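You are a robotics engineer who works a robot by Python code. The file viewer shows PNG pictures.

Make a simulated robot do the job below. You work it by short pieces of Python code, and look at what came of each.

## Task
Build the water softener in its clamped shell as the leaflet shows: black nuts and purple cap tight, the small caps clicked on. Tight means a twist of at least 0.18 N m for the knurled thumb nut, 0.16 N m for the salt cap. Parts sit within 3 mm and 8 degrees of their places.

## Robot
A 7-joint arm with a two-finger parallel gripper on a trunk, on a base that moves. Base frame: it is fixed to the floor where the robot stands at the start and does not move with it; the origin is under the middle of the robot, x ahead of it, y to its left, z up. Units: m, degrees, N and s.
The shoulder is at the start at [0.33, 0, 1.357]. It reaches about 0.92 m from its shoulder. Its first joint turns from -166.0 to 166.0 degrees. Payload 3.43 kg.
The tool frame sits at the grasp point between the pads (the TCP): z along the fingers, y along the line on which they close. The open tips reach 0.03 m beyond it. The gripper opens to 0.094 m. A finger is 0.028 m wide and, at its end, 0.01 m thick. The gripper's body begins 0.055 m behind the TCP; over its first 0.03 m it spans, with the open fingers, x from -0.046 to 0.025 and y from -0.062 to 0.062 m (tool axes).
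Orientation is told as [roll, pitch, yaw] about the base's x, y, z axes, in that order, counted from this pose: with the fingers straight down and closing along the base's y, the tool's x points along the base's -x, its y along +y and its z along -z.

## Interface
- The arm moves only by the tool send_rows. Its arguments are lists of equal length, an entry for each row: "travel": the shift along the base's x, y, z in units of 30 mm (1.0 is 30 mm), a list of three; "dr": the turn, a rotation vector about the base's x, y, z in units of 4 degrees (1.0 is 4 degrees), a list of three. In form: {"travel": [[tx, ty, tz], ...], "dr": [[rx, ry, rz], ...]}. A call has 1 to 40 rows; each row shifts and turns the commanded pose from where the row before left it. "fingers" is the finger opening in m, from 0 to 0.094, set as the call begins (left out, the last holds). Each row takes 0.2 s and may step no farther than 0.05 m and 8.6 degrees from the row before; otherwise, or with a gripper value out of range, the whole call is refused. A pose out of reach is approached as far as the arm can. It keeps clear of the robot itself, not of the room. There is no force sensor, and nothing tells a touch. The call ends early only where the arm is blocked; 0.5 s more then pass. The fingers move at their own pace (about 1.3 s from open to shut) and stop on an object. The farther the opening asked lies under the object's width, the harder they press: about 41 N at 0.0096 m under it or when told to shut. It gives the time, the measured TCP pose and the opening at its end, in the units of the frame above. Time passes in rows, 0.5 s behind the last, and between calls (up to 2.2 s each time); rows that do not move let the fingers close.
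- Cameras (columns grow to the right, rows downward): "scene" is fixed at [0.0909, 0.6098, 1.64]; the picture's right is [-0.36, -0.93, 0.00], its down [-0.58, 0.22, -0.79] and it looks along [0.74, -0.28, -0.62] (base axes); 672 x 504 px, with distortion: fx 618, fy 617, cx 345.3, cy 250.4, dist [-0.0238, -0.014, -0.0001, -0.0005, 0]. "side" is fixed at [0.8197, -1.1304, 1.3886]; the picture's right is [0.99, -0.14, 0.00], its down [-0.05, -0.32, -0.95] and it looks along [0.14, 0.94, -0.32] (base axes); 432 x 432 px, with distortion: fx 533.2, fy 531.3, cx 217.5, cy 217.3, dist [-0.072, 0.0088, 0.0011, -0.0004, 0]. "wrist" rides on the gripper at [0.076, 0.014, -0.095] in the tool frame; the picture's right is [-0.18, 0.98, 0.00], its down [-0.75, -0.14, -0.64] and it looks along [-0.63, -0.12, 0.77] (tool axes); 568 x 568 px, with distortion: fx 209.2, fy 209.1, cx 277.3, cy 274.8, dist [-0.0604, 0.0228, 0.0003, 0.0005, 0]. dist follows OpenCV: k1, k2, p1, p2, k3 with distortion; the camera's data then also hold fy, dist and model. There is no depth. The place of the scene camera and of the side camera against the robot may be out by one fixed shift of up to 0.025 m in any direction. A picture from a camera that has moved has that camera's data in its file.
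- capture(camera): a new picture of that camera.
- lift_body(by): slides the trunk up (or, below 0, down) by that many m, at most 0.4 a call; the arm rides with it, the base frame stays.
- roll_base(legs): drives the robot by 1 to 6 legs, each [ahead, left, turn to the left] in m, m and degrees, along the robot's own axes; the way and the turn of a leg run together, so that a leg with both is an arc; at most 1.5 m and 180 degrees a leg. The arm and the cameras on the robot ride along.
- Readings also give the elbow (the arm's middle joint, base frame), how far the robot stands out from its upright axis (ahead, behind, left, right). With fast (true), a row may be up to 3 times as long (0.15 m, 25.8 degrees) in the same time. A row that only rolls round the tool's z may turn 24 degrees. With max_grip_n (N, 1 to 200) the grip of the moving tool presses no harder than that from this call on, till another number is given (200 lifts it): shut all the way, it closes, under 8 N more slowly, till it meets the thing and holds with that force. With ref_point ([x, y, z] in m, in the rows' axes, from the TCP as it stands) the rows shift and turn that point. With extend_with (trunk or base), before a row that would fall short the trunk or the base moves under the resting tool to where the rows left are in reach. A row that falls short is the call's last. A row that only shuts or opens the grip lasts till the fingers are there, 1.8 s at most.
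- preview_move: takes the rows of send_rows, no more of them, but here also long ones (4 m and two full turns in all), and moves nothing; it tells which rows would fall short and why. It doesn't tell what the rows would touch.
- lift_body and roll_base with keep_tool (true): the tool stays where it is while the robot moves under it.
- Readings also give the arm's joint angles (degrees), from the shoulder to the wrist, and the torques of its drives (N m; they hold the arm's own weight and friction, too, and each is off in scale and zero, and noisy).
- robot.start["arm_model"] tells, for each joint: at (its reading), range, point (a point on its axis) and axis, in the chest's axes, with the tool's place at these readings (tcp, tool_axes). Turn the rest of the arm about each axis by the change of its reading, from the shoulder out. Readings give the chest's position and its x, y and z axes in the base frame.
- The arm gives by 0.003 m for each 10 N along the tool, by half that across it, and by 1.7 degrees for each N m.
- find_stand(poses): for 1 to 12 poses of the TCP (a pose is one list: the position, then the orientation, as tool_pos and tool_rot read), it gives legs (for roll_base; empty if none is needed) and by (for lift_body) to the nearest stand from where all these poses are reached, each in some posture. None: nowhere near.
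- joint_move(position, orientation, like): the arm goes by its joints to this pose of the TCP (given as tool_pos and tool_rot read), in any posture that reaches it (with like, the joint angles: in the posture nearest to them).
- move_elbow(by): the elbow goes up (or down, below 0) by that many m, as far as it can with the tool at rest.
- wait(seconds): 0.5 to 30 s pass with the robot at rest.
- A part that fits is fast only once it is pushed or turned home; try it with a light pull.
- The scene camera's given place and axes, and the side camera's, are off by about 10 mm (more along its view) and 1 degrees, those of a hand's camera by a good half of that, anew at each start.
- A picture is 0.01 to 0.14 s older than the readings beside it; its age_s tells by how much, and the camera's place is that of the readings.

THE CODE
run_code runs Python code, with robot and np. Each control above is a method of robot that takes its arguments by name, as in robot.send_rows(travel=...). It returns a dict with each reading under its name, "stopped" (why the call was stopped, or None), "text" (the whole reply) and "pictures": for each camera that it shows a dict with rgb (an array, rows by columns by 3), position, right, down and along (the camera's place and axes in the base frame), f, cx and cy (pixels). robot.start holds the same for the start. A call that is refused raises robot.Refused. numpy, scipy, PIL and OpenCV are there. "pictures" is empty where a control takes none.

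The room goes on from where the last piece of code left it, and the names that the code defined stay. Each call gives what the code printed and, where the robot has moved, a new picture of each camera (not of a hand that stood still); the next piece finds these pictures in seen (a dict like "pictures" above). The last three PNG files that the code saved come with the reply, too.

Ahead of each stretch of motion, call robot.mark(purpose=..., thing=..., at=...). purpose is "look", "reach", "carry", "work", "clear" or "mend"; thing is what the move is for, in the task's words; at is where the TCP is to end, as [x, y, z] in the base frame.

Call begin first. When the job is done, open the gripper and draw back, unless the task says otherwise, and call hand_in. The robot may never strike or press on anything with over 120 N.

Request:
begin()

```text
The code runs in /workdir/runs/start0.
clock: 0.0
tool_pos: [0.6287, -0.28, 1.2389]
tool_rot: [0.0, 0.0, 0.1]
width: 0.0941
joint angles: [-12.1, 96.7, 82.0, 108.5, -98.9, -95.4, -97.3]
joint torques: [0.09, 12.57, -14.24, -0.84, -1.17, -0.03, -0.03]
elbow: [0.6963, 0.0401, 1.4043]
trunk travel left (down, up): [-0.552, 0.058]
robot x, y, heading: [-0.0023, -0.0006, -0.2]
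stands out: [0.776, 0.45, 0.29, 0.342]
chest position: [0.3302, 0.0002, 1.3578]
chest axes: [[1.0, 0.0, -0.0002], [0.0, 1.0, 0.0], [0.0002, 0.0, 1.0]]
at 0 s; pictures: scene, wrist, side
```

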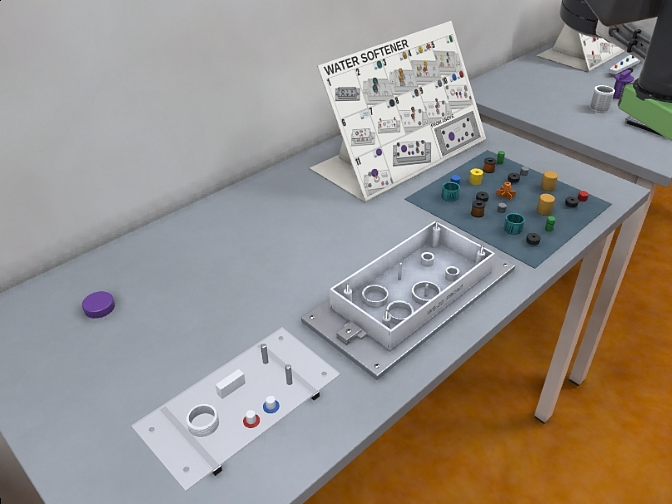

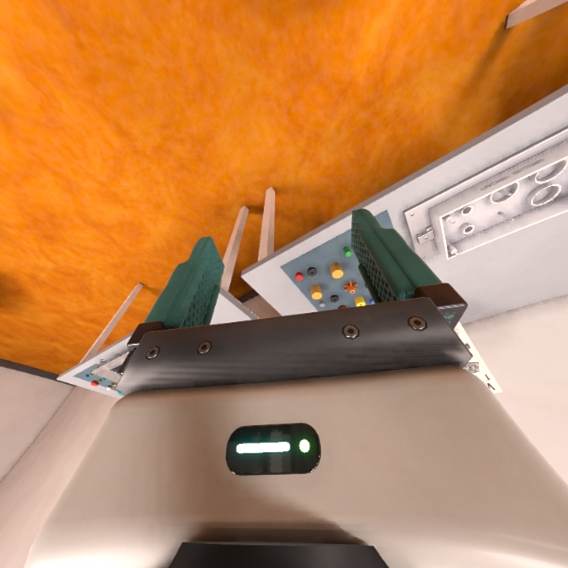

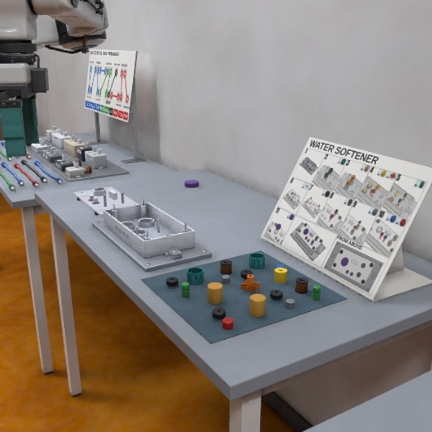

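```python
import cv2, numpy as np
from PIL import Image
print(robot.start.keys())
for k,v in robot.start.items():
    if k!='pictures': print(k, v)
P=robot.start['pictures']
for k,p in P.items():
    print(k,{a:b for a,b in p.items() if a!='rgb'})
def crop(img,box,s,name):
    x0,y0,x1,y1=box
    im=Image.fromarray(np.asarray(img,dtype=np.uint8)).crop(box).resize((int((x1-x0)*s),int((y1-y0)*s)),Image.LANCZOS)
    im.save(name); return im
crop(P['scene']['rgb'],(300,10,500,210),6,'a.png')
crop(P['side']['rgb'],(250,125,432,310),6,'b.png')
crop(P['scene']['rgb'],(395,135,625,275),6,'c.png')
```

```text
dict_keys(['stopped', 'text', 'clock', 'tool_pos', 'tool_rot', 'width', 'joint angles', 'joint torques', 'elbow', 'trunk travel left (down, up)', 'robot x, y, heading', 'stands out', 'chest position', 'chest axes', 'pictures', 'arm_model'])
stopped None
text clock: 0.0
tool_pos: [0.6287, -0.28, 1.2389]
tool_rot: [0.0, 0.0, 0.1]
width: 0.0941
joint angles: [-12.1, 96.7, 82.0, 108.5, -98.9, -95.4, -97.3]
joint torques: [0.09, 12.57, -14.24, -0.84, -1.17, -0.03, -0.03]
elbow: [0.6963, 0.0401, 1.4043]
trunk travel left (down, up): [-0.552, 0.058]
robot x, y, heading: [-0.0023, -0.0006, -0.2]
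stands out: [0.776, 0.45, 0.29, 0.342]
chest position: [0.3302, 0.0002, 1.3578]
chest axes: [[1.0, 0.0, -0.0002], [0.0, 1.0, 0.0], [0.0002, 0.0, 1.0]]
clock 0.0
tool_pos [0.6287, -0.28, 1.2389]
tool_rot [0.0, 0.0, 0.1]
width 0.0941
joint angles [-12.1, 96.7, 82.0, 108.5, -98.9, -95.4, -97.3]
joint torques [0.09, 12.57, -14.24, -0.84, -1.17, -0.03, -0.03]
elbow [0.6963, 0.0401, 1.4043]
trunk travel left (down, up) [-0.552, 0.058]
robot x, y, heading [-0.0023, -0.0006, -0.2]
stands out [0.776, 0.45, 0.29, 0.342]
chest position [0.3302, 0.0002, 1.3578]
chest axes [[1.0, 0.0, -0.0002], [0.0, 1.0, 0.0], [0.0002, 0.0, 1.0]]
arm_model {'at': [-12.13, 96.72, 82.0, 108.48, -98.94, -95.39, -97.26], 'range': [[-164.0, 164.0], [-66.0, 124.0], [-147.0, 147.0], [2.0, 147.0], [-164.0, 164.0], [-115.0, 115.0], [-172.0, 172.0]], 'point': [[-0.0003, 0.0, 0.0983], [-0.0003, 0.0, -0.0017], [0.1078, 0.0232, 0.0113], [0.3671, 0.041, 0.0469], [0.3908, -0.0671, 0.0626], [0.2986, -0.2799, 0.0836], [0.2986, -0.2799, 0.0136]], 'axis': [[0.0002, 0.0, -1.0], [0.2102, -0.9777, 0.0001], [0.9709, 0.2087, 0.1171], [0.1427, -0.1117, -0.9835], [-0.1256, -0.9876, 0.0939], [-0.992, 0.1261, -0.0001], [0.0001, 0.0, -1.0]], 'slides': [False, False, False, False, False, False, False], 'tcp': [0.2986, -0.2799, -0.1214], 'tool_axes': [[-1.0, -0.0002, -0.0001], [-0.0002, 1.0, 0.0], [0.0001, 0.0, -1.0]]}
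scene {'position': array([0.0909, 0.6098, 1.64  ]), 'right': array([-0.3587, -0.9335,  0.    ]), 'down': array([-0.5753,  0.2211, -0.7875]), 'along': array([ 0.7351, -0.2824, -0.6163]), 'f': 618.0, 'cx': 345.3, 'cy': 250.4, 'fy': 617.0, 'dist': array([-0.0238, -0.014 , -0.0001, -0.0005,  0.    ]), 'model': 'radial', 'age_s': 0.03}
wrist {'position': array([ 0.5521, -0.2646,  1.3347]), 'right': array([ 1.851e-01,  9.827e-01, -1.000e-04]), 'down': array([ 0.753 , -0.1418,  0.6425]), 'along': array([ 0.6314, -0.119 , -0.7663]), 'f': 209.2, 'cx': 277.3, 'cy': 274.8, 'fy': 209.1, 'dist': array([-0.0604,  0.0228,  0.0003,  0.0005,  0.    ]), 'model': 'radial', 'age_s': 0.023}
side {'position': array([ 0.8197, -1.1304,  1.3886]), 'right': array([ 0.9897, -0.1431,  0.    ]), 'down': array([-0.0458, -0.317 , -0.9473]), 'along': array([ 0.1356,  0.9376, -0.3203]), 'f': 533.2, 'cx': 217.5, 'cy': 217.3, 'fy': 531.3, 'dist': array([-0.072 ,  0.0088,  0.0011, -0.0004,  0.    ]), 'model': 'radial', 'age_s': 0.03}
at 0 s; pictures: a.png, b.png, c.png
```

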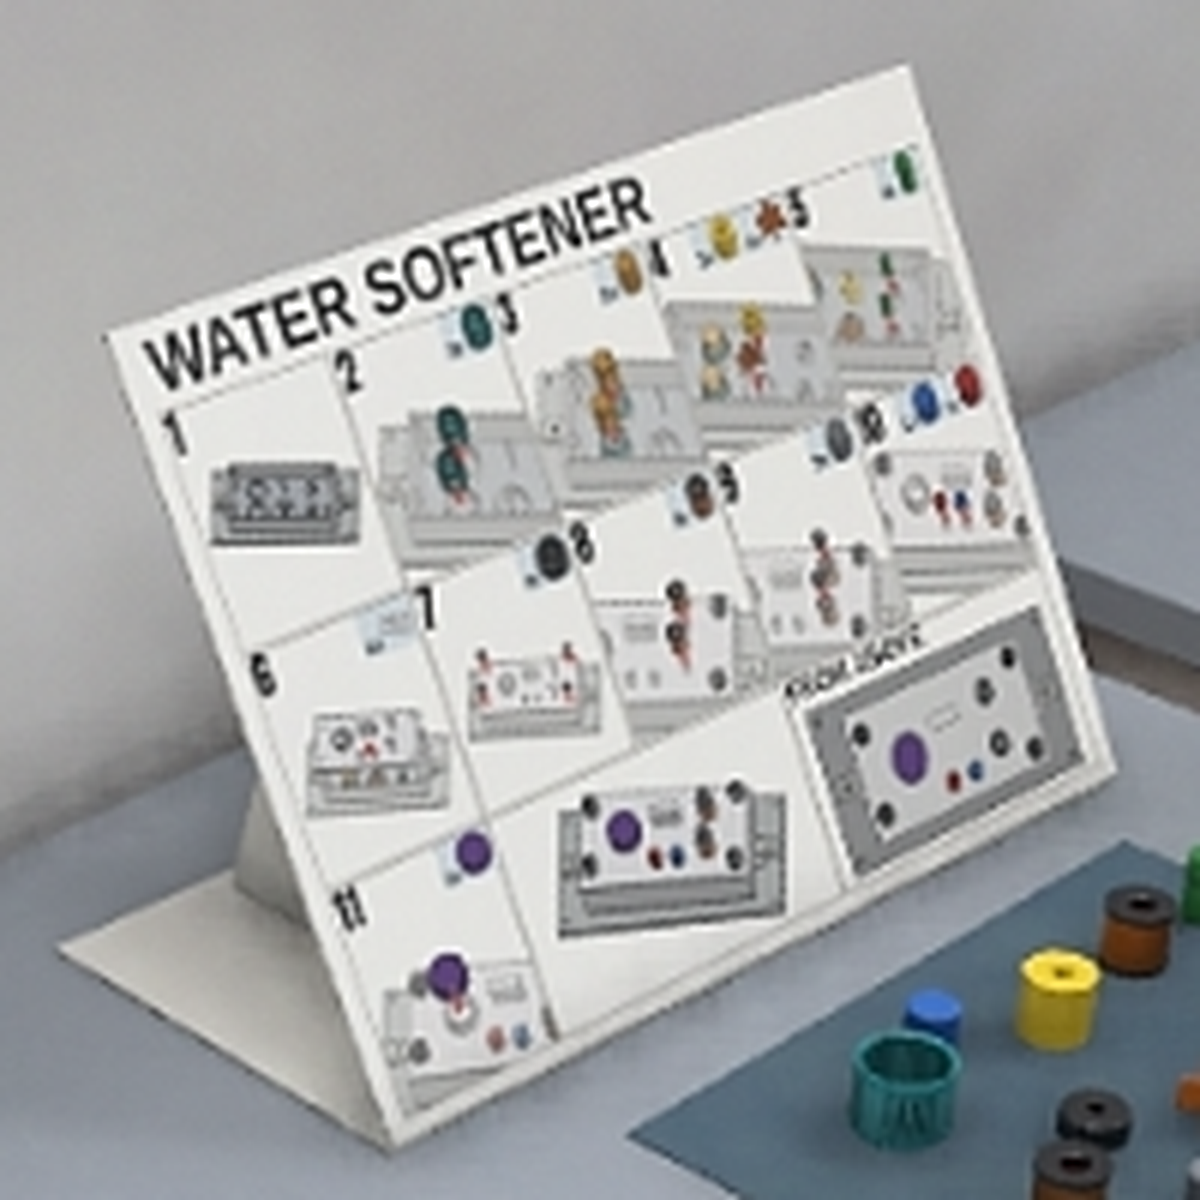

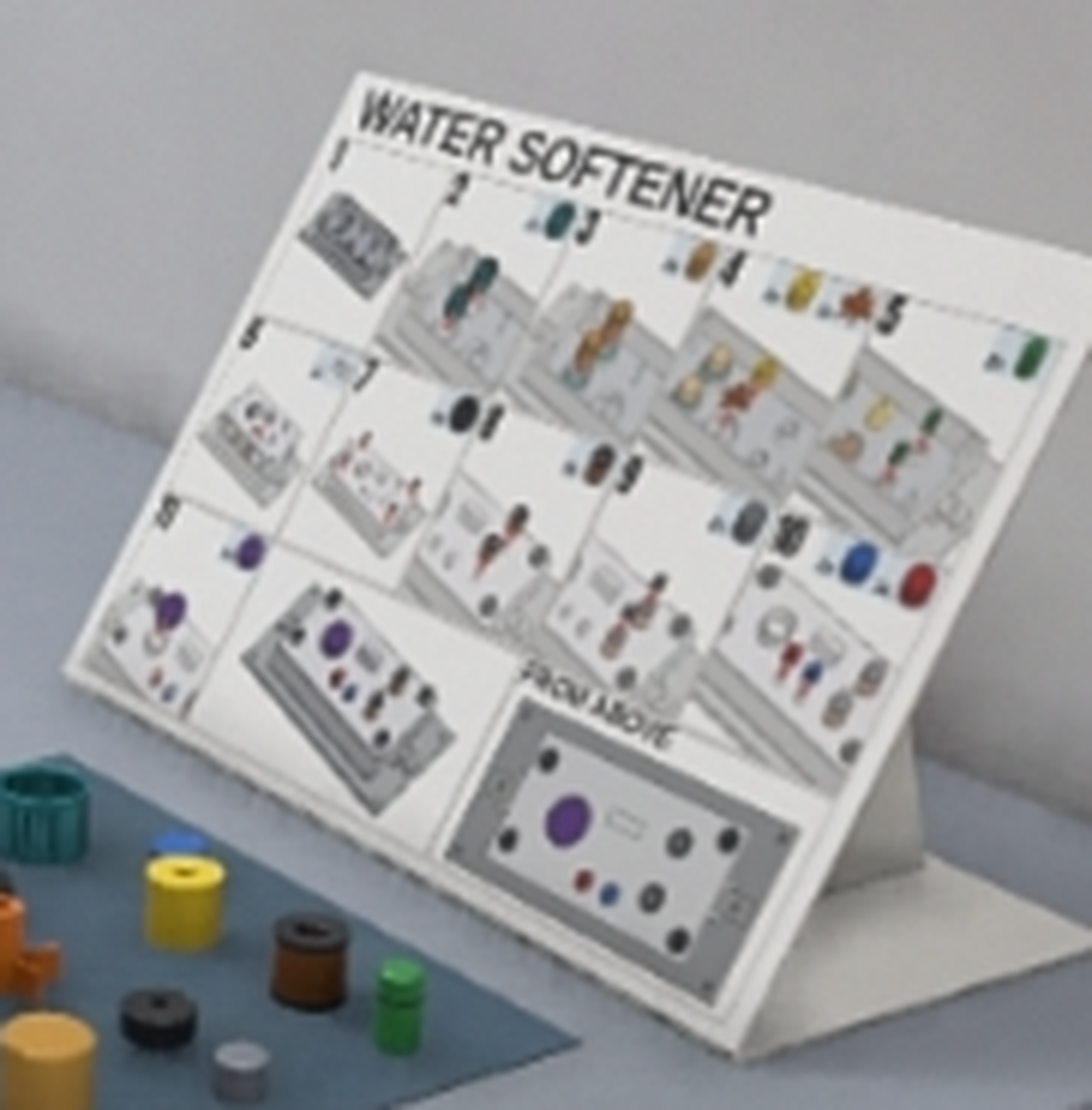

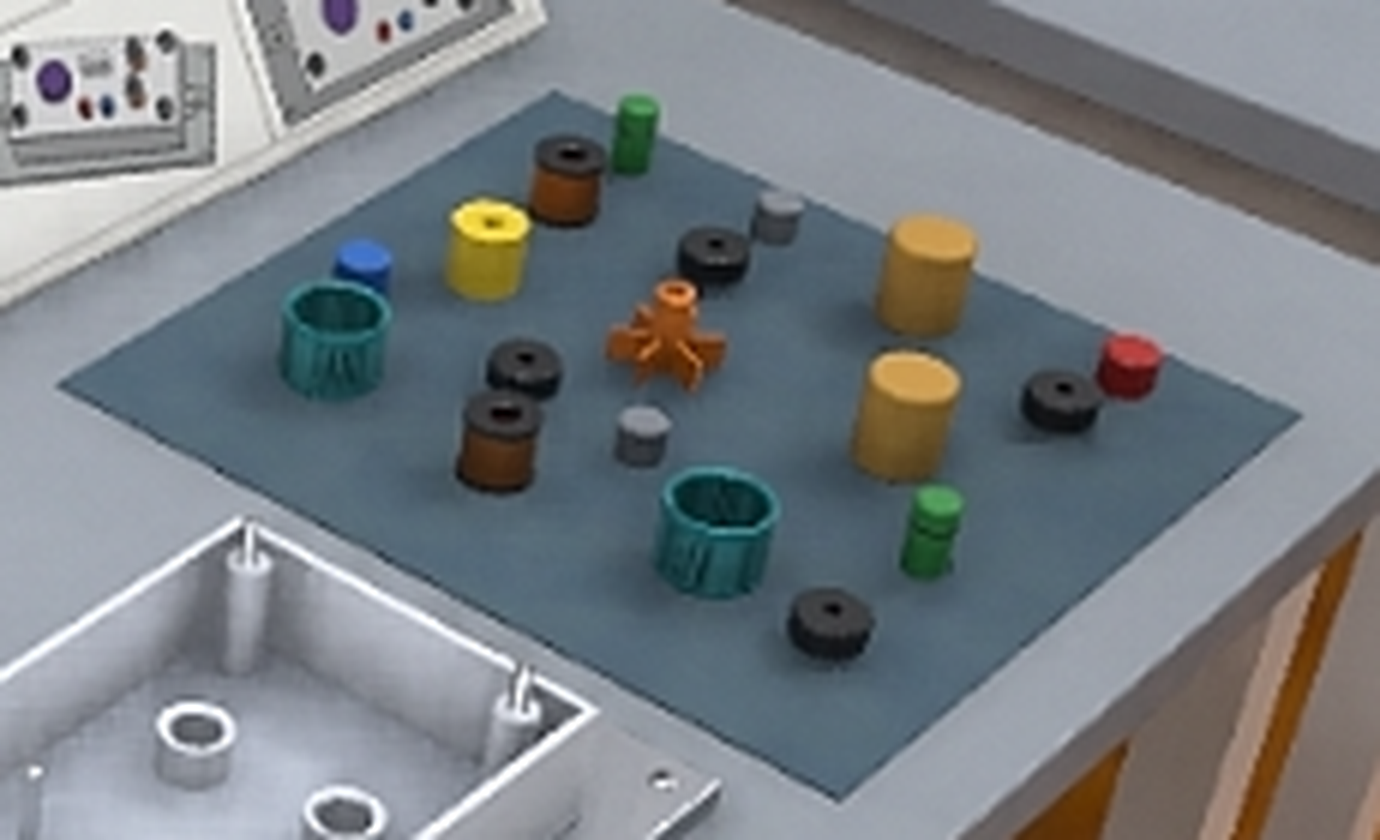

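```python
crop(P['scene']['rgb'],(290,205,525,385),6,'a.png')
crop(P['scene']['rgb'],(120,315,350,500),6,'b.png')
crop(P['side']['rgb'],(60,165,350,360),5,'c.png')
```

```text
at 0 s; pictures: a.png, b.png, c.png
```

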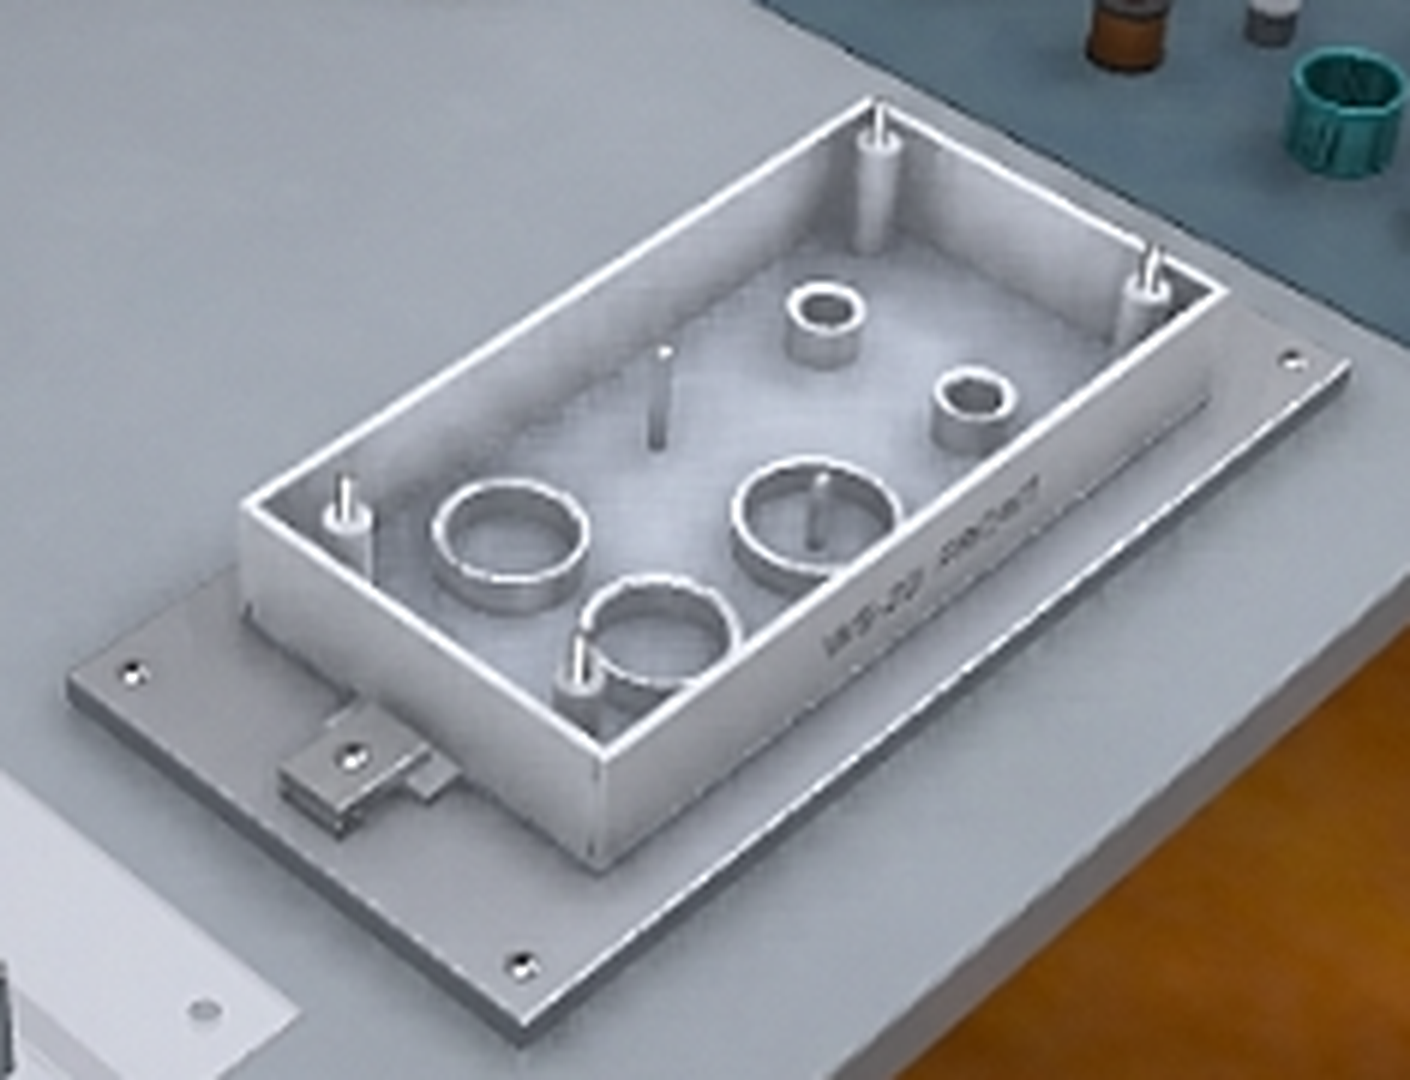

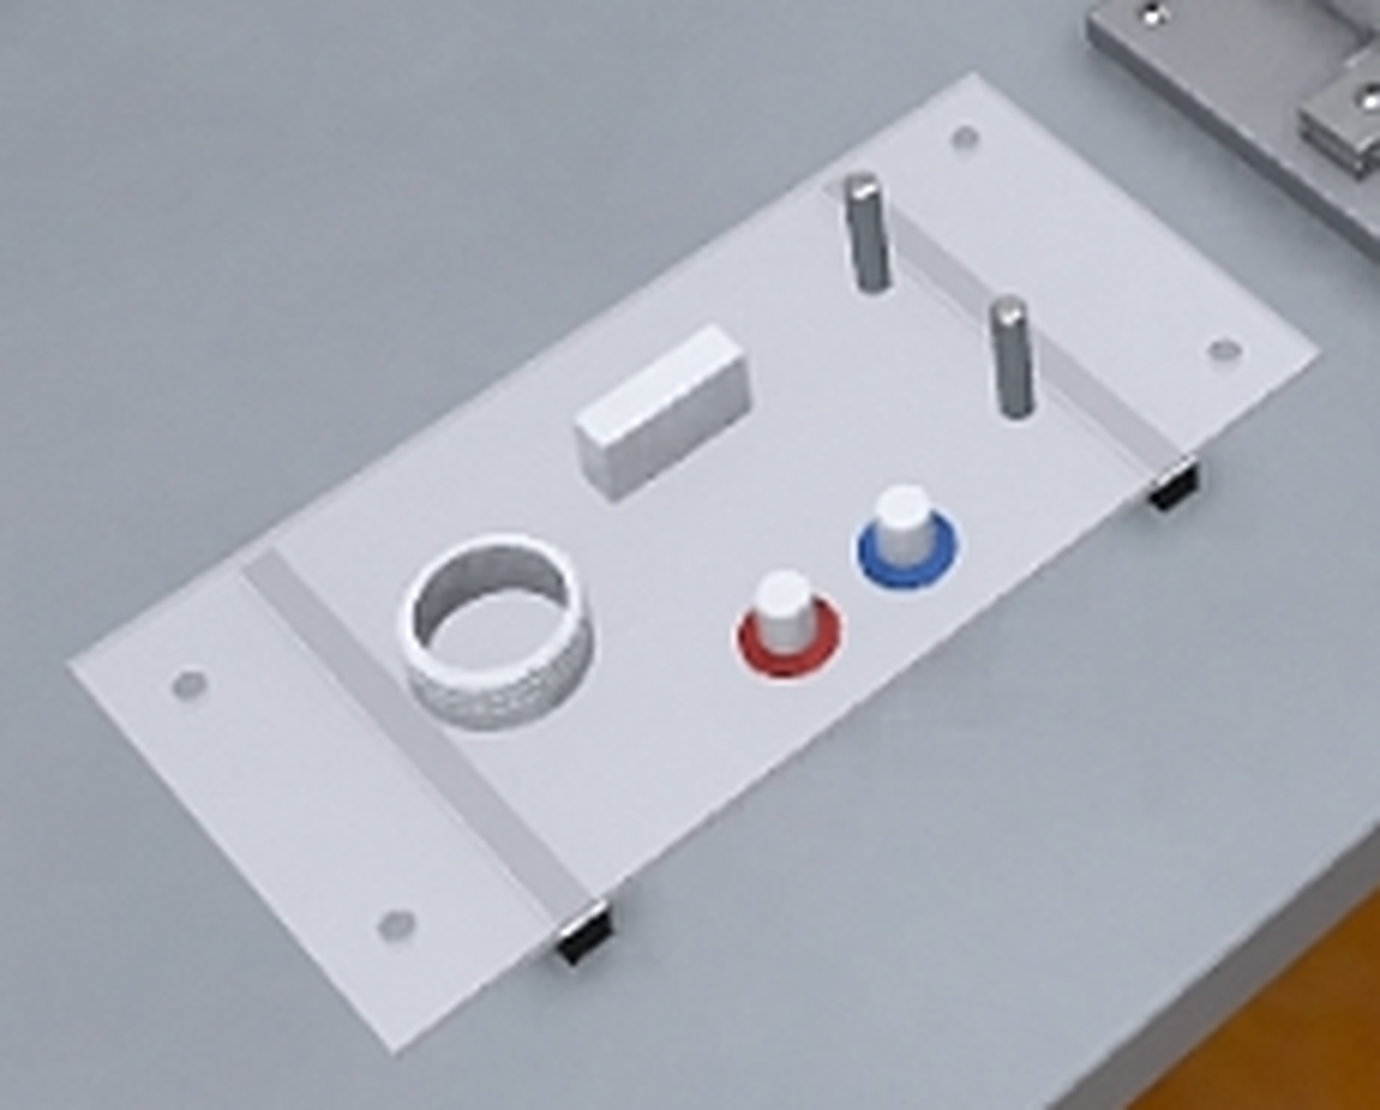

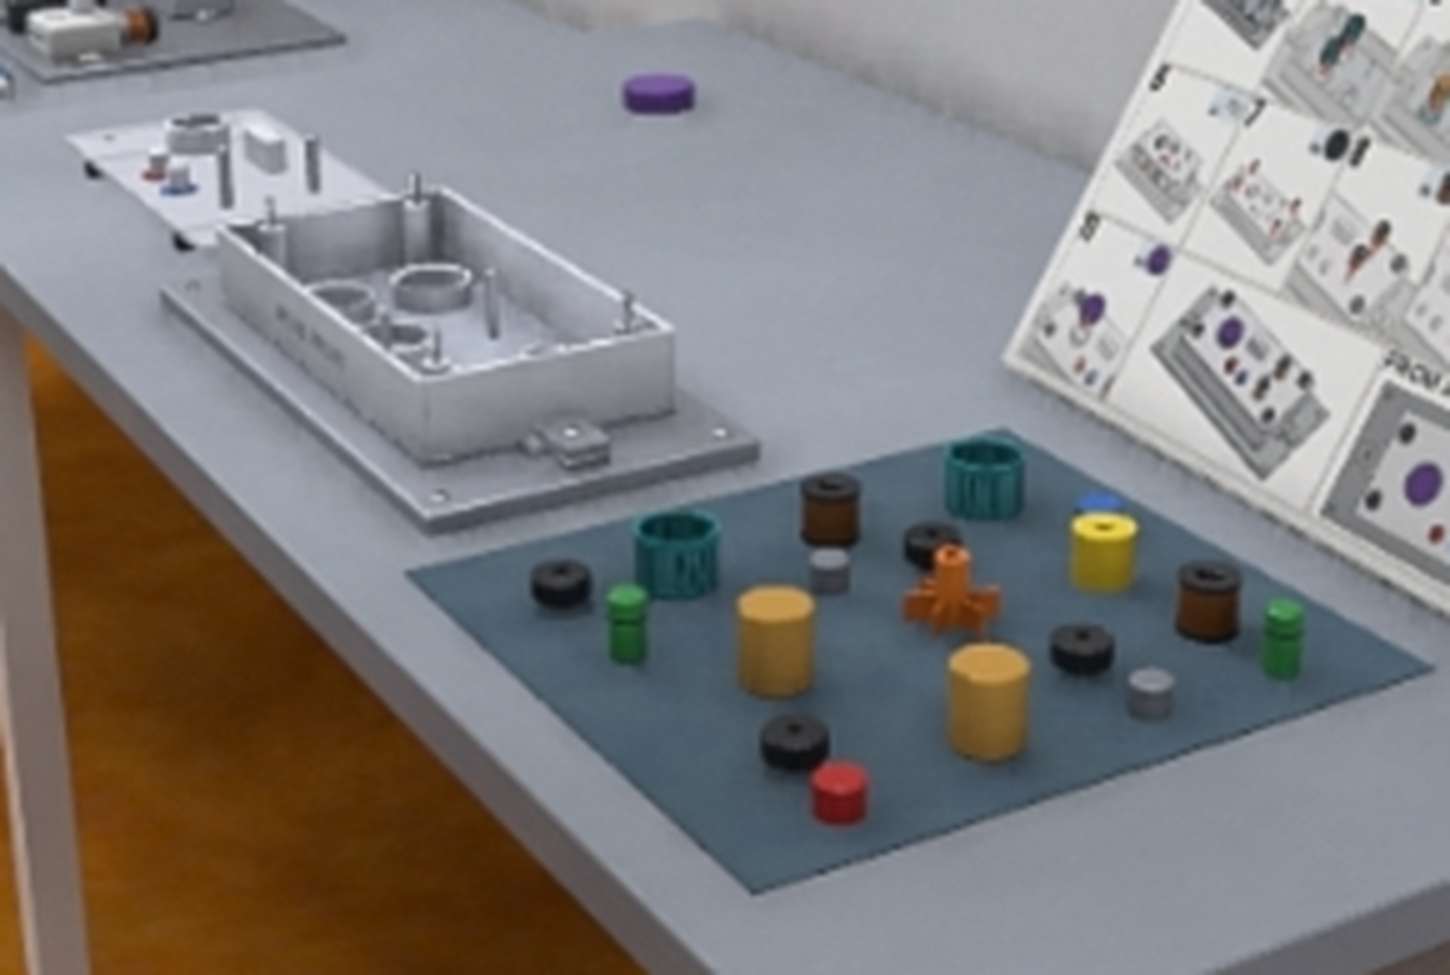

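```python
from scipy.spatial.transform import Rotation as Rot
from scipy.optimize import least_squares
np.set_printoptions(precision=4,suppress=True,linewidth=160)
def camof(p):
    R=np.array([p['right'],p['down'],p['along']],float)
    u,s,vt=np.linalg.svd(R); R=u@vt
    return dict(C=np.array(p['position'],float),R=R,K=np.array([[p['f'],0,p['cx']],[0,p['fy'],p['cy']],[0,0,1.]]),d=np.array(p['dist'],float))
def proj(c,X):
    X=np.atleast_2d(np.asarray(X,float))
    Y=(X-c['C'])@c['R'].T
    x=Y[:,0]/Y[:,2]; y=Y[:,1]/Y[:,2]
    k1,k2,p1,p2,k3=c['d']; r2=x*x+y*y; f=1+k1*r2+k2*r2*r2+k3*r2**3
    xd=x*f+2*p1*x*y+p2*(r2+2*x*x); yd=y*f+p1*(r2+2*y*y)+2*p2*x*y
    return np.c_[xd*c['K'][0,0]+c['K'][0,2], yd*c['K'][1,1]+c['K'][1,2]]
def ray(c,uv):
    uv=np.atleast_2d(np.asarray(uv,float))
    n=cv2.undistortPointsIter(uv.reshape(-1,1,2),c['K'],c['d'],None,None,(cv2.TERM_CRITERIA_COUNT|cv2.TERM_CRITERIA_EPS,100,1e-10)).reshape(-1,2)
    d=np.c_[n,np.ones(len(n))]@c['R']
    return d/np.linalg.norm(d,axis=1,keepdims=True)
def onz(c,uv,z):
    d=ray(c,uv); t=(z-c['C'][2])/d[:,2]
    return c['C']+d*t[:,None]
def tri(obs):
    A=np.zeros((3,3));b=np.zeros(3)
    for c,uv in obs:
        d=ray(c,uv)[0]; M=np.eye(3)-np.outer(d,d); A+=M; b+=M@c['C']
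    X=np.linalg.solve(A,b)
    return X,[np.round(proj(c,X)[0]-uv,1) for c,uv in obs]
cs0,cd0,cw0=camof(P['scene']),camof(P['side']),camof(P['wrist'])
def unc(box,s,u,v): return np.array([box[0]+u/s-0.5,box[1]+v/s-0.5])
S1=lambda u,v:unc((395,135),6,u,v)
S2=lambda u,v:unc((290,205),6,u,v)
S3=lambda u,v:unc((120,315),6,u,v)
D1=lambda u,v:unc((60,165),5,u,v)
pts={
'matA':(S1(57,385),D1(1005,429)),
'matB':(S1(555,89),D1(1436,668)),
'matC':(S1(1303,413),D1(756,893)),
'matD':(S1(838,801),D1(404,573)),
'teal1':(S1(336,306),D1(985,450)),
'teal2':(S1(720,497),D1(677,524)),
'amb1':(S1(914,374),D1(776,602)),
'amb2':(S1(933,236),D1(989,660)),
'yel':(S1(491,220),D1(1104,525)),
'imp':(S1(677,291),D1(953,552)),
'gr1':(S1(939,499),D1(628,594)),
'gr2':(S1(638,105),D1(1284,608)),
'coil1':(S1(504,412),D1(830,485)),
'coil2':(S1(571,154),D1(1210,574)),
'nut1':(S1(832,608),D1(561,572)),
'nut2':(S1(1063,387),D1(795,730)),
'nut3':(S1(715,244),D1(1082,637)),
'nut4':(S1(525,358),D1(934,533)),
'grey1':(S1(644,420),D1(830,558)),
'grey2':(S1(779,202),D1(1151,679)),
'red':(S1(1131,352),D1(840,776)),
'blue':(S1(363,256),D1(1100,502)),
'shFL':(S2(604,755),D1(220,230)),
'shFR':(S2(1226,290),D1(427,380)),
'shBR':(S2(872,98),D1(674,328)),
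'shBL':(S2(243,505),D1(441,189)),
'stFL':(S2(580,633),D1(270,200)),
'stFR':(S2(1154,245),D1(436,331)),
'stBL':(S2(344,477),D1(416,175)),
'stBR':(S2(880,100),D1(628,292)),
'pin':(S2(666,351),D1(490,272)),
'plFR':(S2(1350,362),D1(430,520)),
'plFL':(S2(524,1022),D1(162,290)),
'ringB':(S2(511,530),D1(432,277)),
'post1':(S3(862,184),D1(312,138)),
'post2':(S3(1009,309),D1(223,150)),
'lidFL':(S3(394,1056),D1(64,137)),
'lidBL':(S3(66,664),D1(262,110)),
'neck':(S3(491,610),D1(197,122)),
'purple':(np.array([97.5,301.]),D1(659,84)),
}
for k,(a,b) in pts.items():
    X,e=tri([(cs0,a),(cd0,b)]); print(k,X,e)
crop(P['wrist']['rgb'],(270,130,568,320),5,'a.png')
```

```text
matA [1.1067 0.0788 0.8873] [array([1. , 2.3]), array([ 1.3, -1.7])]
matB [ 1.225  -0.2044  0.8913] [array([1.1, 3. ]), array([ 2.3, -3.2])]
matC [ 0.9256 -0.3371  0.8909] [array([1.1, 1.5]), array([ 1.8, -1.6])]
matD [ 0.8059 -0.0529  0.8864] [array([0.7, 1. ]), array([ 0.8, -0.7])]
teal1 [ 1.0755 -0.0167  0.9177] [array([1.1, 2.6]), array([ 1.6, -2.1])]
teal2 [ 0.9252 -0.0817  0.9171] [array([1. , 1.8]), array([ 1.4, -1.4])]
amb1 [ 0.9549 -0.1798  0.9254] [array([1.1, 2. ]), array([ 1.7, -1.7])]
amb2 [ 1.0285 -0.2409  0.9262] [array([1.2, 2.3]), array([ 2. , -2.3])]
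yel [ 1.1101 -0.1022  0.916 ] [array([1.1, 2.7]), array([ 1.8, -2.4])]
imp [ 1.0358 -0.135   0.9219] [array([1. , 2.2]), array([ 1.6, -1.9])]
gr1 [ 0.8977 -0.1505  0.9179] [array([0.9, 1.5]), array([ 1.3, -1.2])]
gr2 [ 1.1601 -0.198   0.9195] [array([1.1, 2.9]), array([ 2.2, -2.9])]
coil1 [ 0.9987 -0.0416  0.9145] [array([1. , 2.2]), array([ 1.5, -1.7])]
coil2 [ 1.1416 -0.1565  0.9162] [array([1.1, 2.8]), array([ 2. , -2.6])]
nut1 [ 0.8738 -0.0944  0.9031] [array([1. , 1.6]), array([ 1.3, -1.2])]
nut2 [ 0.9529 -0.2478  0.9051] [array([1.2, 2. ]), array([ 1.9, -1.9])]
nut3 [ 1.0802 -0.1843  0.9048] [array([1.2, 2.6]), array([ 2.1, -2.5])]
nut4 [ 1.0397 -0.0764  0.904 ] [array([1. , 2.2]), array([ 1.6, -1.8])]
grey1 [ 0.9902 -0.0955  0.9037] [array([1.1, 2.1]), array([ 1.6, -1.7])]
grey2 [ 1.0978 -0.2247  0.9051] [array([1.2, 2.5]), array([ 2.1, -2.6])]
red [ 0.9635 -0.2857  0.9055] [array([1.1, 1.8]), array([ 1.8, -1.8])]
blue [ 1.1207 -0.0544  0.905 ] [array([1. , 2.5]), array([ 1.6, -2.1])]
shFL [0.7093 0.2955 0.9378] [array([0.5, 0.8]), array([ 0.4, -0.3])]
shFR [0.8189 0.0388 0.941 ] [array([0.3, 0.5]), array([ 0.3, -0.3])]
shBR [0.9418 0.0946 0.9425] [array([0.8, 1.8]), array([ 1. , -1.2])]
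shBL [0.8325 0.3515 0.94  ] [array([0.7, 1.4]), array([ 0.6, -0.7])]
stFL [0.7377 0.2906 0.9553] [array([0.4, 0.7]), array([ 0.3, -0.3])]
stFR [0.8254 0.0618 0.958 ] [array([0.8, 1.4]), array([ 0.9, -0.8])]
stBL [0.818  0.3268 0.9557] [array([0.5, 0.9]), array([ 0.4, -0.4])]
stBR [0.9203 0.1047 0.9587] [array([0.8, 1.7]), array([ 1. , -1.1])]
pin [0.8555 0.2085 0.9367] [array([0.7, 1.5]), array([ 0.8, -0.8])]
plFR [ 0.8186 -0.0156  0.895 ] [array([0.8, 1.2]), array([ 0.9, -0.8])]
plFL [0.6707 0.3338 0.8906] [array([0.2, 0.3]), array([ 0.2, -0.1])]
ringB [0.8243 0.272  0.9128] [array([0.5, 0.9]), array([ 0.4, -0.4])]
post1 [0.7543 0.4906 0.9336] [array([0.4, 0.8]), array([ 0.3, -0.3])]
post2 [0.7004 0.4676 0.9342] [array([0.2, 0.4]), array([ 0.2, -0.1])]
lidFL [0.5793 0.6484 0.8949] [array([-0.7, -1.3]), array([-0.4,  0.3])]
lidBL [0.7103 0.7046 0.8938] [array([-0.2, -0.5]), array([-0.2,  0.2])]
neck [0.6733 0.6057 0.9141] [array([-0.2, -0.4]), array([-0.1,  0.1])]
purple [0.9946 0.7307 0.8972] [array([0.5, 1.2]), array([ 0.4, -0.5])]
at 0 s; pictures: a.png
```

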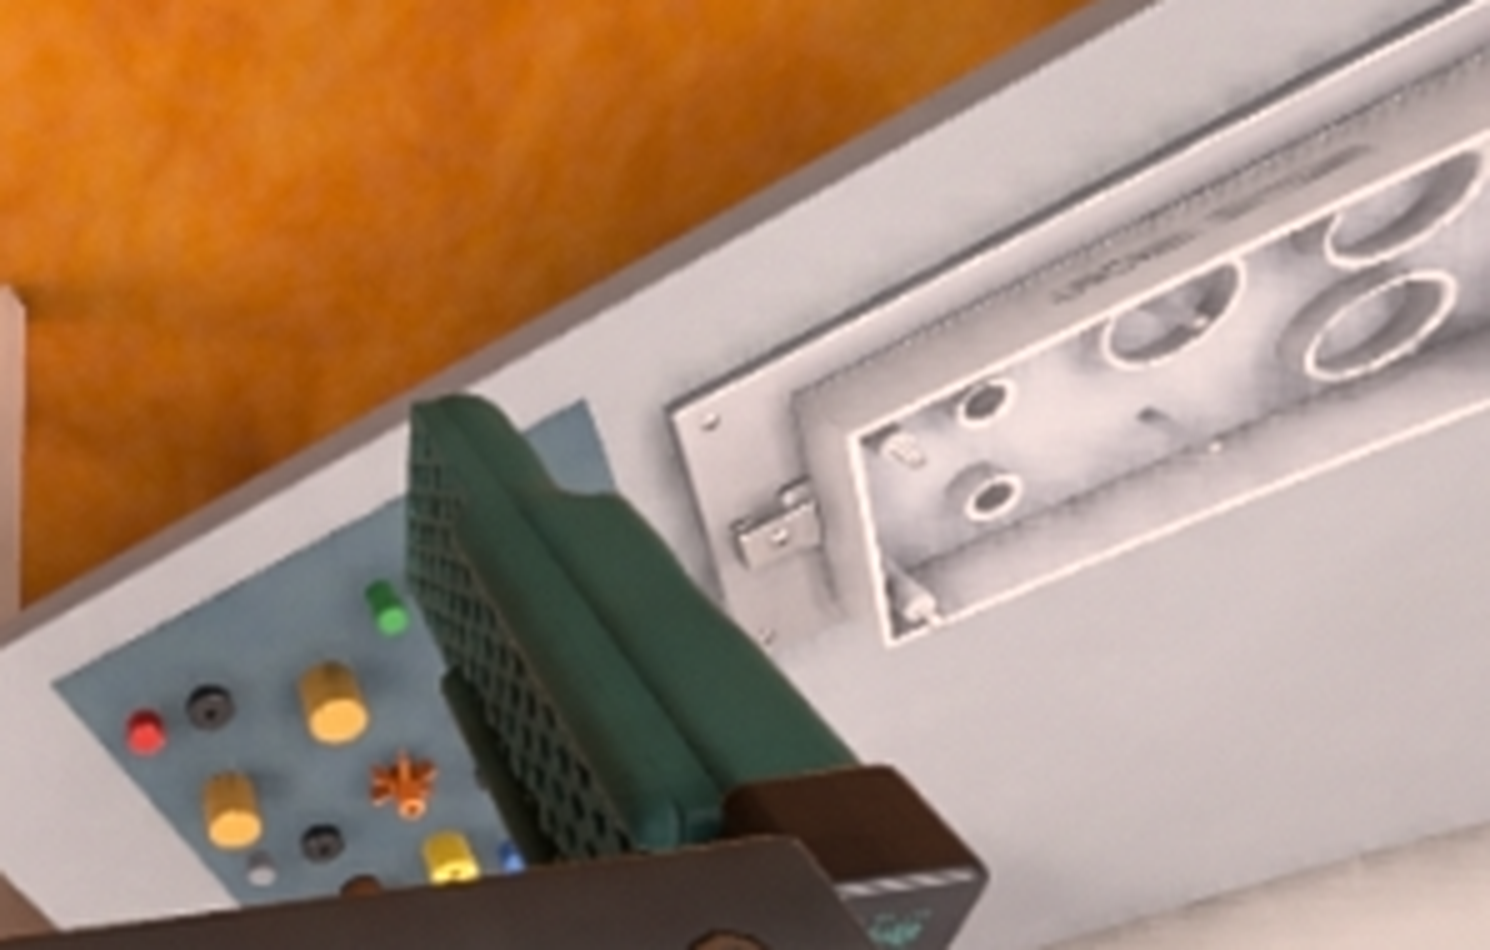

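```python
def q(poses):
    try:
        r=robot.find_stand(poses=poses); print(r['text'])
    except Exception as e: print('err',e)
shell=[[0.738,0.29,0.95,0,0,23],[0.825,0.062,0.95,0,0,23],[0.92,0.105,0.95,0,0,23],[0.818,0.327,0.95,0,0,23]]
mat=[[1.16,-0.198,0.91,0,0,23],[0.9635,-0.2857,0.90,0,0,23],[0.874,-0.094,0.9,0,0,23],[1.12,-0.054,0.9,0,0,23]]
lid=[[0.73,0.555,0.91,0,0,23]]
pur=[[0.995,0.73,0.90,0,0,23]]
q(shell);q(shell+mat);q(shell+mat+lid);q(shell+mat+lid+pur);q(pur);q(pur+shell)
q([[1.3,0.4,0.9,0,0,23]]); q([[1.6,0.5,0.9,0,0,23]])
# leaflet rectification
def rect(img,quad,W,H):
    M=cv2.getPerspectiveTransform(np.float32(quad),np.float32([[0,0],[W,0],[W,H],[0,H]]))
    return cv2.warpPerspective(np.asarray(img,np.uint8),M,(W,H),flags=cv2.INTER_LANCZOS4)
A=lambda u,v:unc((300,10),6,u,v)
acc=np.mean([robot.capture(camera='scene')['pictures']['scene']['rgb'].astype(float) for i in range(6)],0)
Image.fromarray(rect(acc,[A(104,335),A(907,63),A(1117,770),A(397,1148)],1500,1060)).save('a.png')
```

```text
legs: [[0.075, 0.0, 0.0]]
by: 0.0
legs: [[0.3, -0.075, 0.0]]
by: -0.1
legs: [[0.3, 0.0, 0.0]]
by: -0.1
legs: [[0.6, 0.15, 0.0], [0.0, 0.0, 15.0]]
by: 0.0
legs: [[0.3, 0.375, 0.0]]
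by: 0.0
legs: [[0.3, 0.375, 0.0]]
by: 0.0
legs: [[0.525, 0.15, 0.0]]
by: 0.0
legs: None
by: None
at 0 s; pictures: scene, wrist, side, a.png
```

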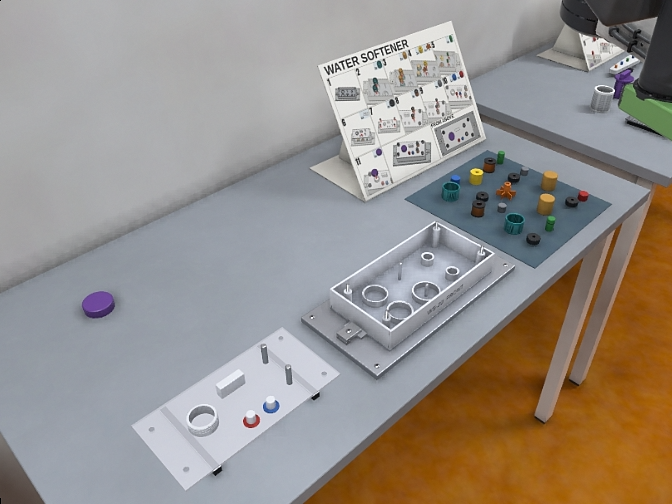

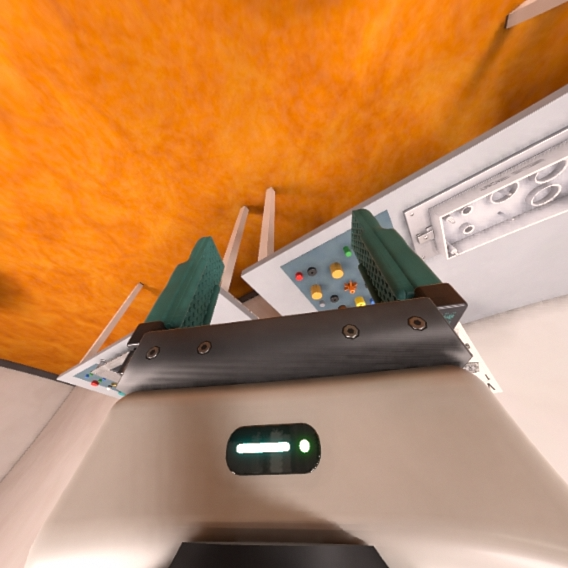

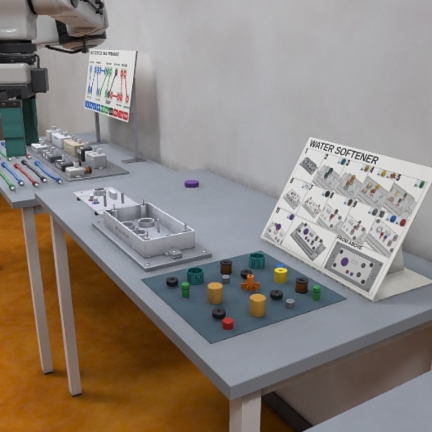

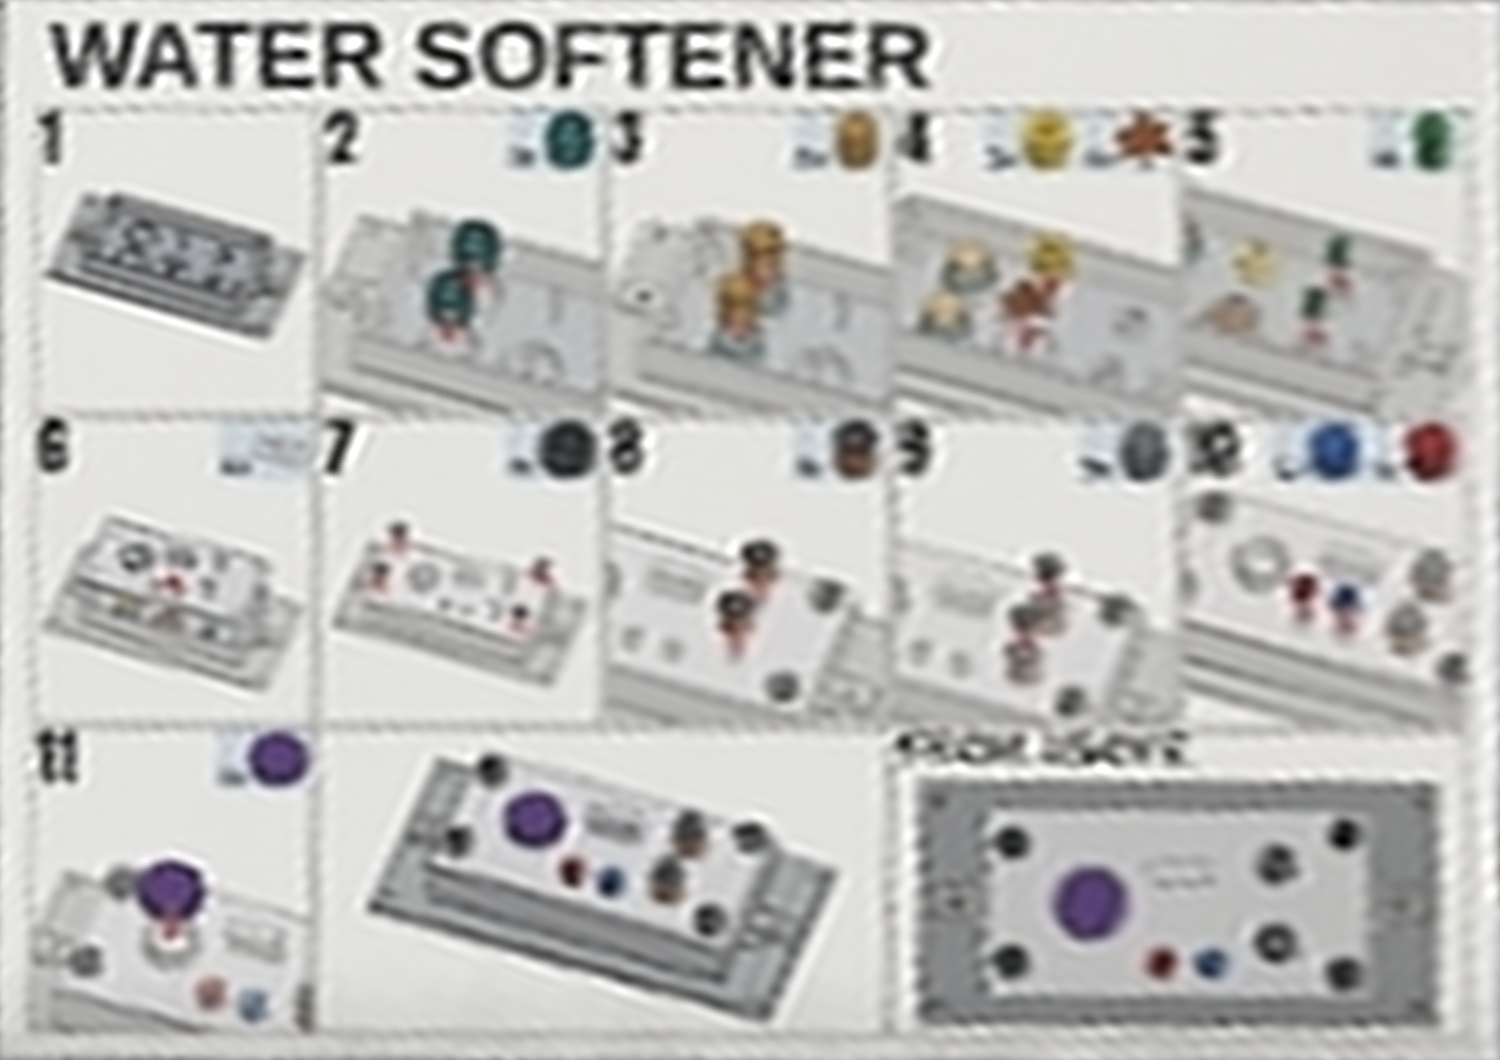

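```python
crop(P['side']['rgb'],(0,0,150,200),5,'a.png')
crop(P['scene']['rgb'],(520,0,672,160),6,'b.png')
AM=robot.start['arm_model']
q0=np.array(AM['at']); JP=np.array(AM['point']); JA=np.array(AM['axis']); JA/=np.linalg.norm(JA,axis=1,keepdims=True)
RNG=np.array(AM['range']); TCP0=np.array(AM['tcp']); TR0=np.array(AM['tool_axes']).T
def fk(qq):
    R=np.eye(3); t=np.zeros(3); pts=[]
    for i in range(7):
        pts.append(R@JP[i]+t)
        Ri=Rot.from_rotvec(JA[i]*np.radians(qq[i]-q0[i])).as_matrix()
        t=R@(JP[i]-Ri@JP[i])+t; R=R@Ri
    return R@TCP0+t,R@TR0,np.array(pts)
print(fk(np.zeros(7)))
print(fk(q0))
W1=lambda u,v:unc((270,130),5,u,v)
wpts={'matC':W1(52,685),'matD':W1(584,399),'amb1':W1(338,722),'amb2':W1(235,828),'gr1':W1(392,618),'imp':W1(413,806),'red':W1(146,738),'nut2':W1(211,711),'nut3':W1(322,848),'grey2':W1(262,873),'yel':W1(454,871),'plFR':W1(668,410),'shFR':W1(850,437),'shBR':W1(892,643),'pin':W1(1216,447),'ringB':W1(1380,325)}
for k,w in wpts.items():
    X,e=tri([(cs0,pts[k][0]),(cd0,pts[k][1])]); print(k,X,proj(cw0,X)[0]-w)
```

```text
(array([-0.0003, -0.0647, -0.9067]), array([[-1.    , -0.0001,  0.0002],
       [-0.0001,  1.    , -0.    ],
       [-0.0002, -0.    , -1.    ]]), array([[-0.0003,  0.    ,  0.0983],
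       [-0.0003,  0.    , -0.0017],
       [-0.0003, -0.    , -0.113 ],
       [ 0.0372, -0.0001, -0.3727],
       [-0.0004, -0.0001, -0.4779],
       [-0.0004, -0.0647, -0.7017],
       [-0.0004, -0.0647, -0.7717]]))
(array([ 0.2986, -0.2799, -0.1214]), array([[-1.    , -0.0002,  0.0001],
       [-0.0002,  1.    ,  0.    ],
       [-0.0001,  0.    , -1.    ]]), array([[-0.0003,  0.    ,  0.0983],
       [-0.0003,  0.    , -0.0017],
       [ 0.1078,  0.0232,  0.0113],
       [ 0.3671,  0.041 ,  0.0469],
       [ 0.3908, -0.0671,  0.0626],
       [ 0.2986, -0.2799,  0.0836],
       [ 0.2986, -0.2799,  0.0136]]))
matC [ 0.9256 -0.3371  0.8909] [-3.3284 10.5866]
matD [ 0.8059 -0.0529  0.8864] [ 0.5232 11.0847]
amb1 [ 0.9549 -0.1798  0.9254] [-0.843  11.4802]
amb2 [ 1.0285 -0.2409  0.9262] [-1.1407 11.4112]
gr1 [ 0.8977 -0.1505  0.9179] [-0.7235 12.2884]
imp [ 1.0358 -0.135   0.9219] [-0.528  11.7115]
red [ 0.9635 -0.2857  0.9055] [-1.792  10.7859]
nut2 [ 0.9529 -0.2478  0.9051] [-1.7447 11.5234]
nut3 [ 1.0802 -0.1843  0.9048] [-0.3149 10.7426]
grey2 [ 1.0978 -0.2247  0.9051] [-0.9134 10.9301]
yel [ 1.1101 -0.1022  0.916 ] [ 0.2488 11.6555]
plFR [ 0.8186 -0.0156  0.895 ] [ 0.7698 12.9545]
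shFR [0.8189 0.0388 0.941 ] [ 0.3457 13.517 ]
shBR [0.9418 0.0946 0.9425] [ 0.6083 12.9503]
pin [0.8555 0.2085 0.9367] [ 2.7874 12.9114]
ringB [0.8243 0.272  0.9128] [ 3.4822 13.6663]
at 0 s; pictures: a.png, b.png
```

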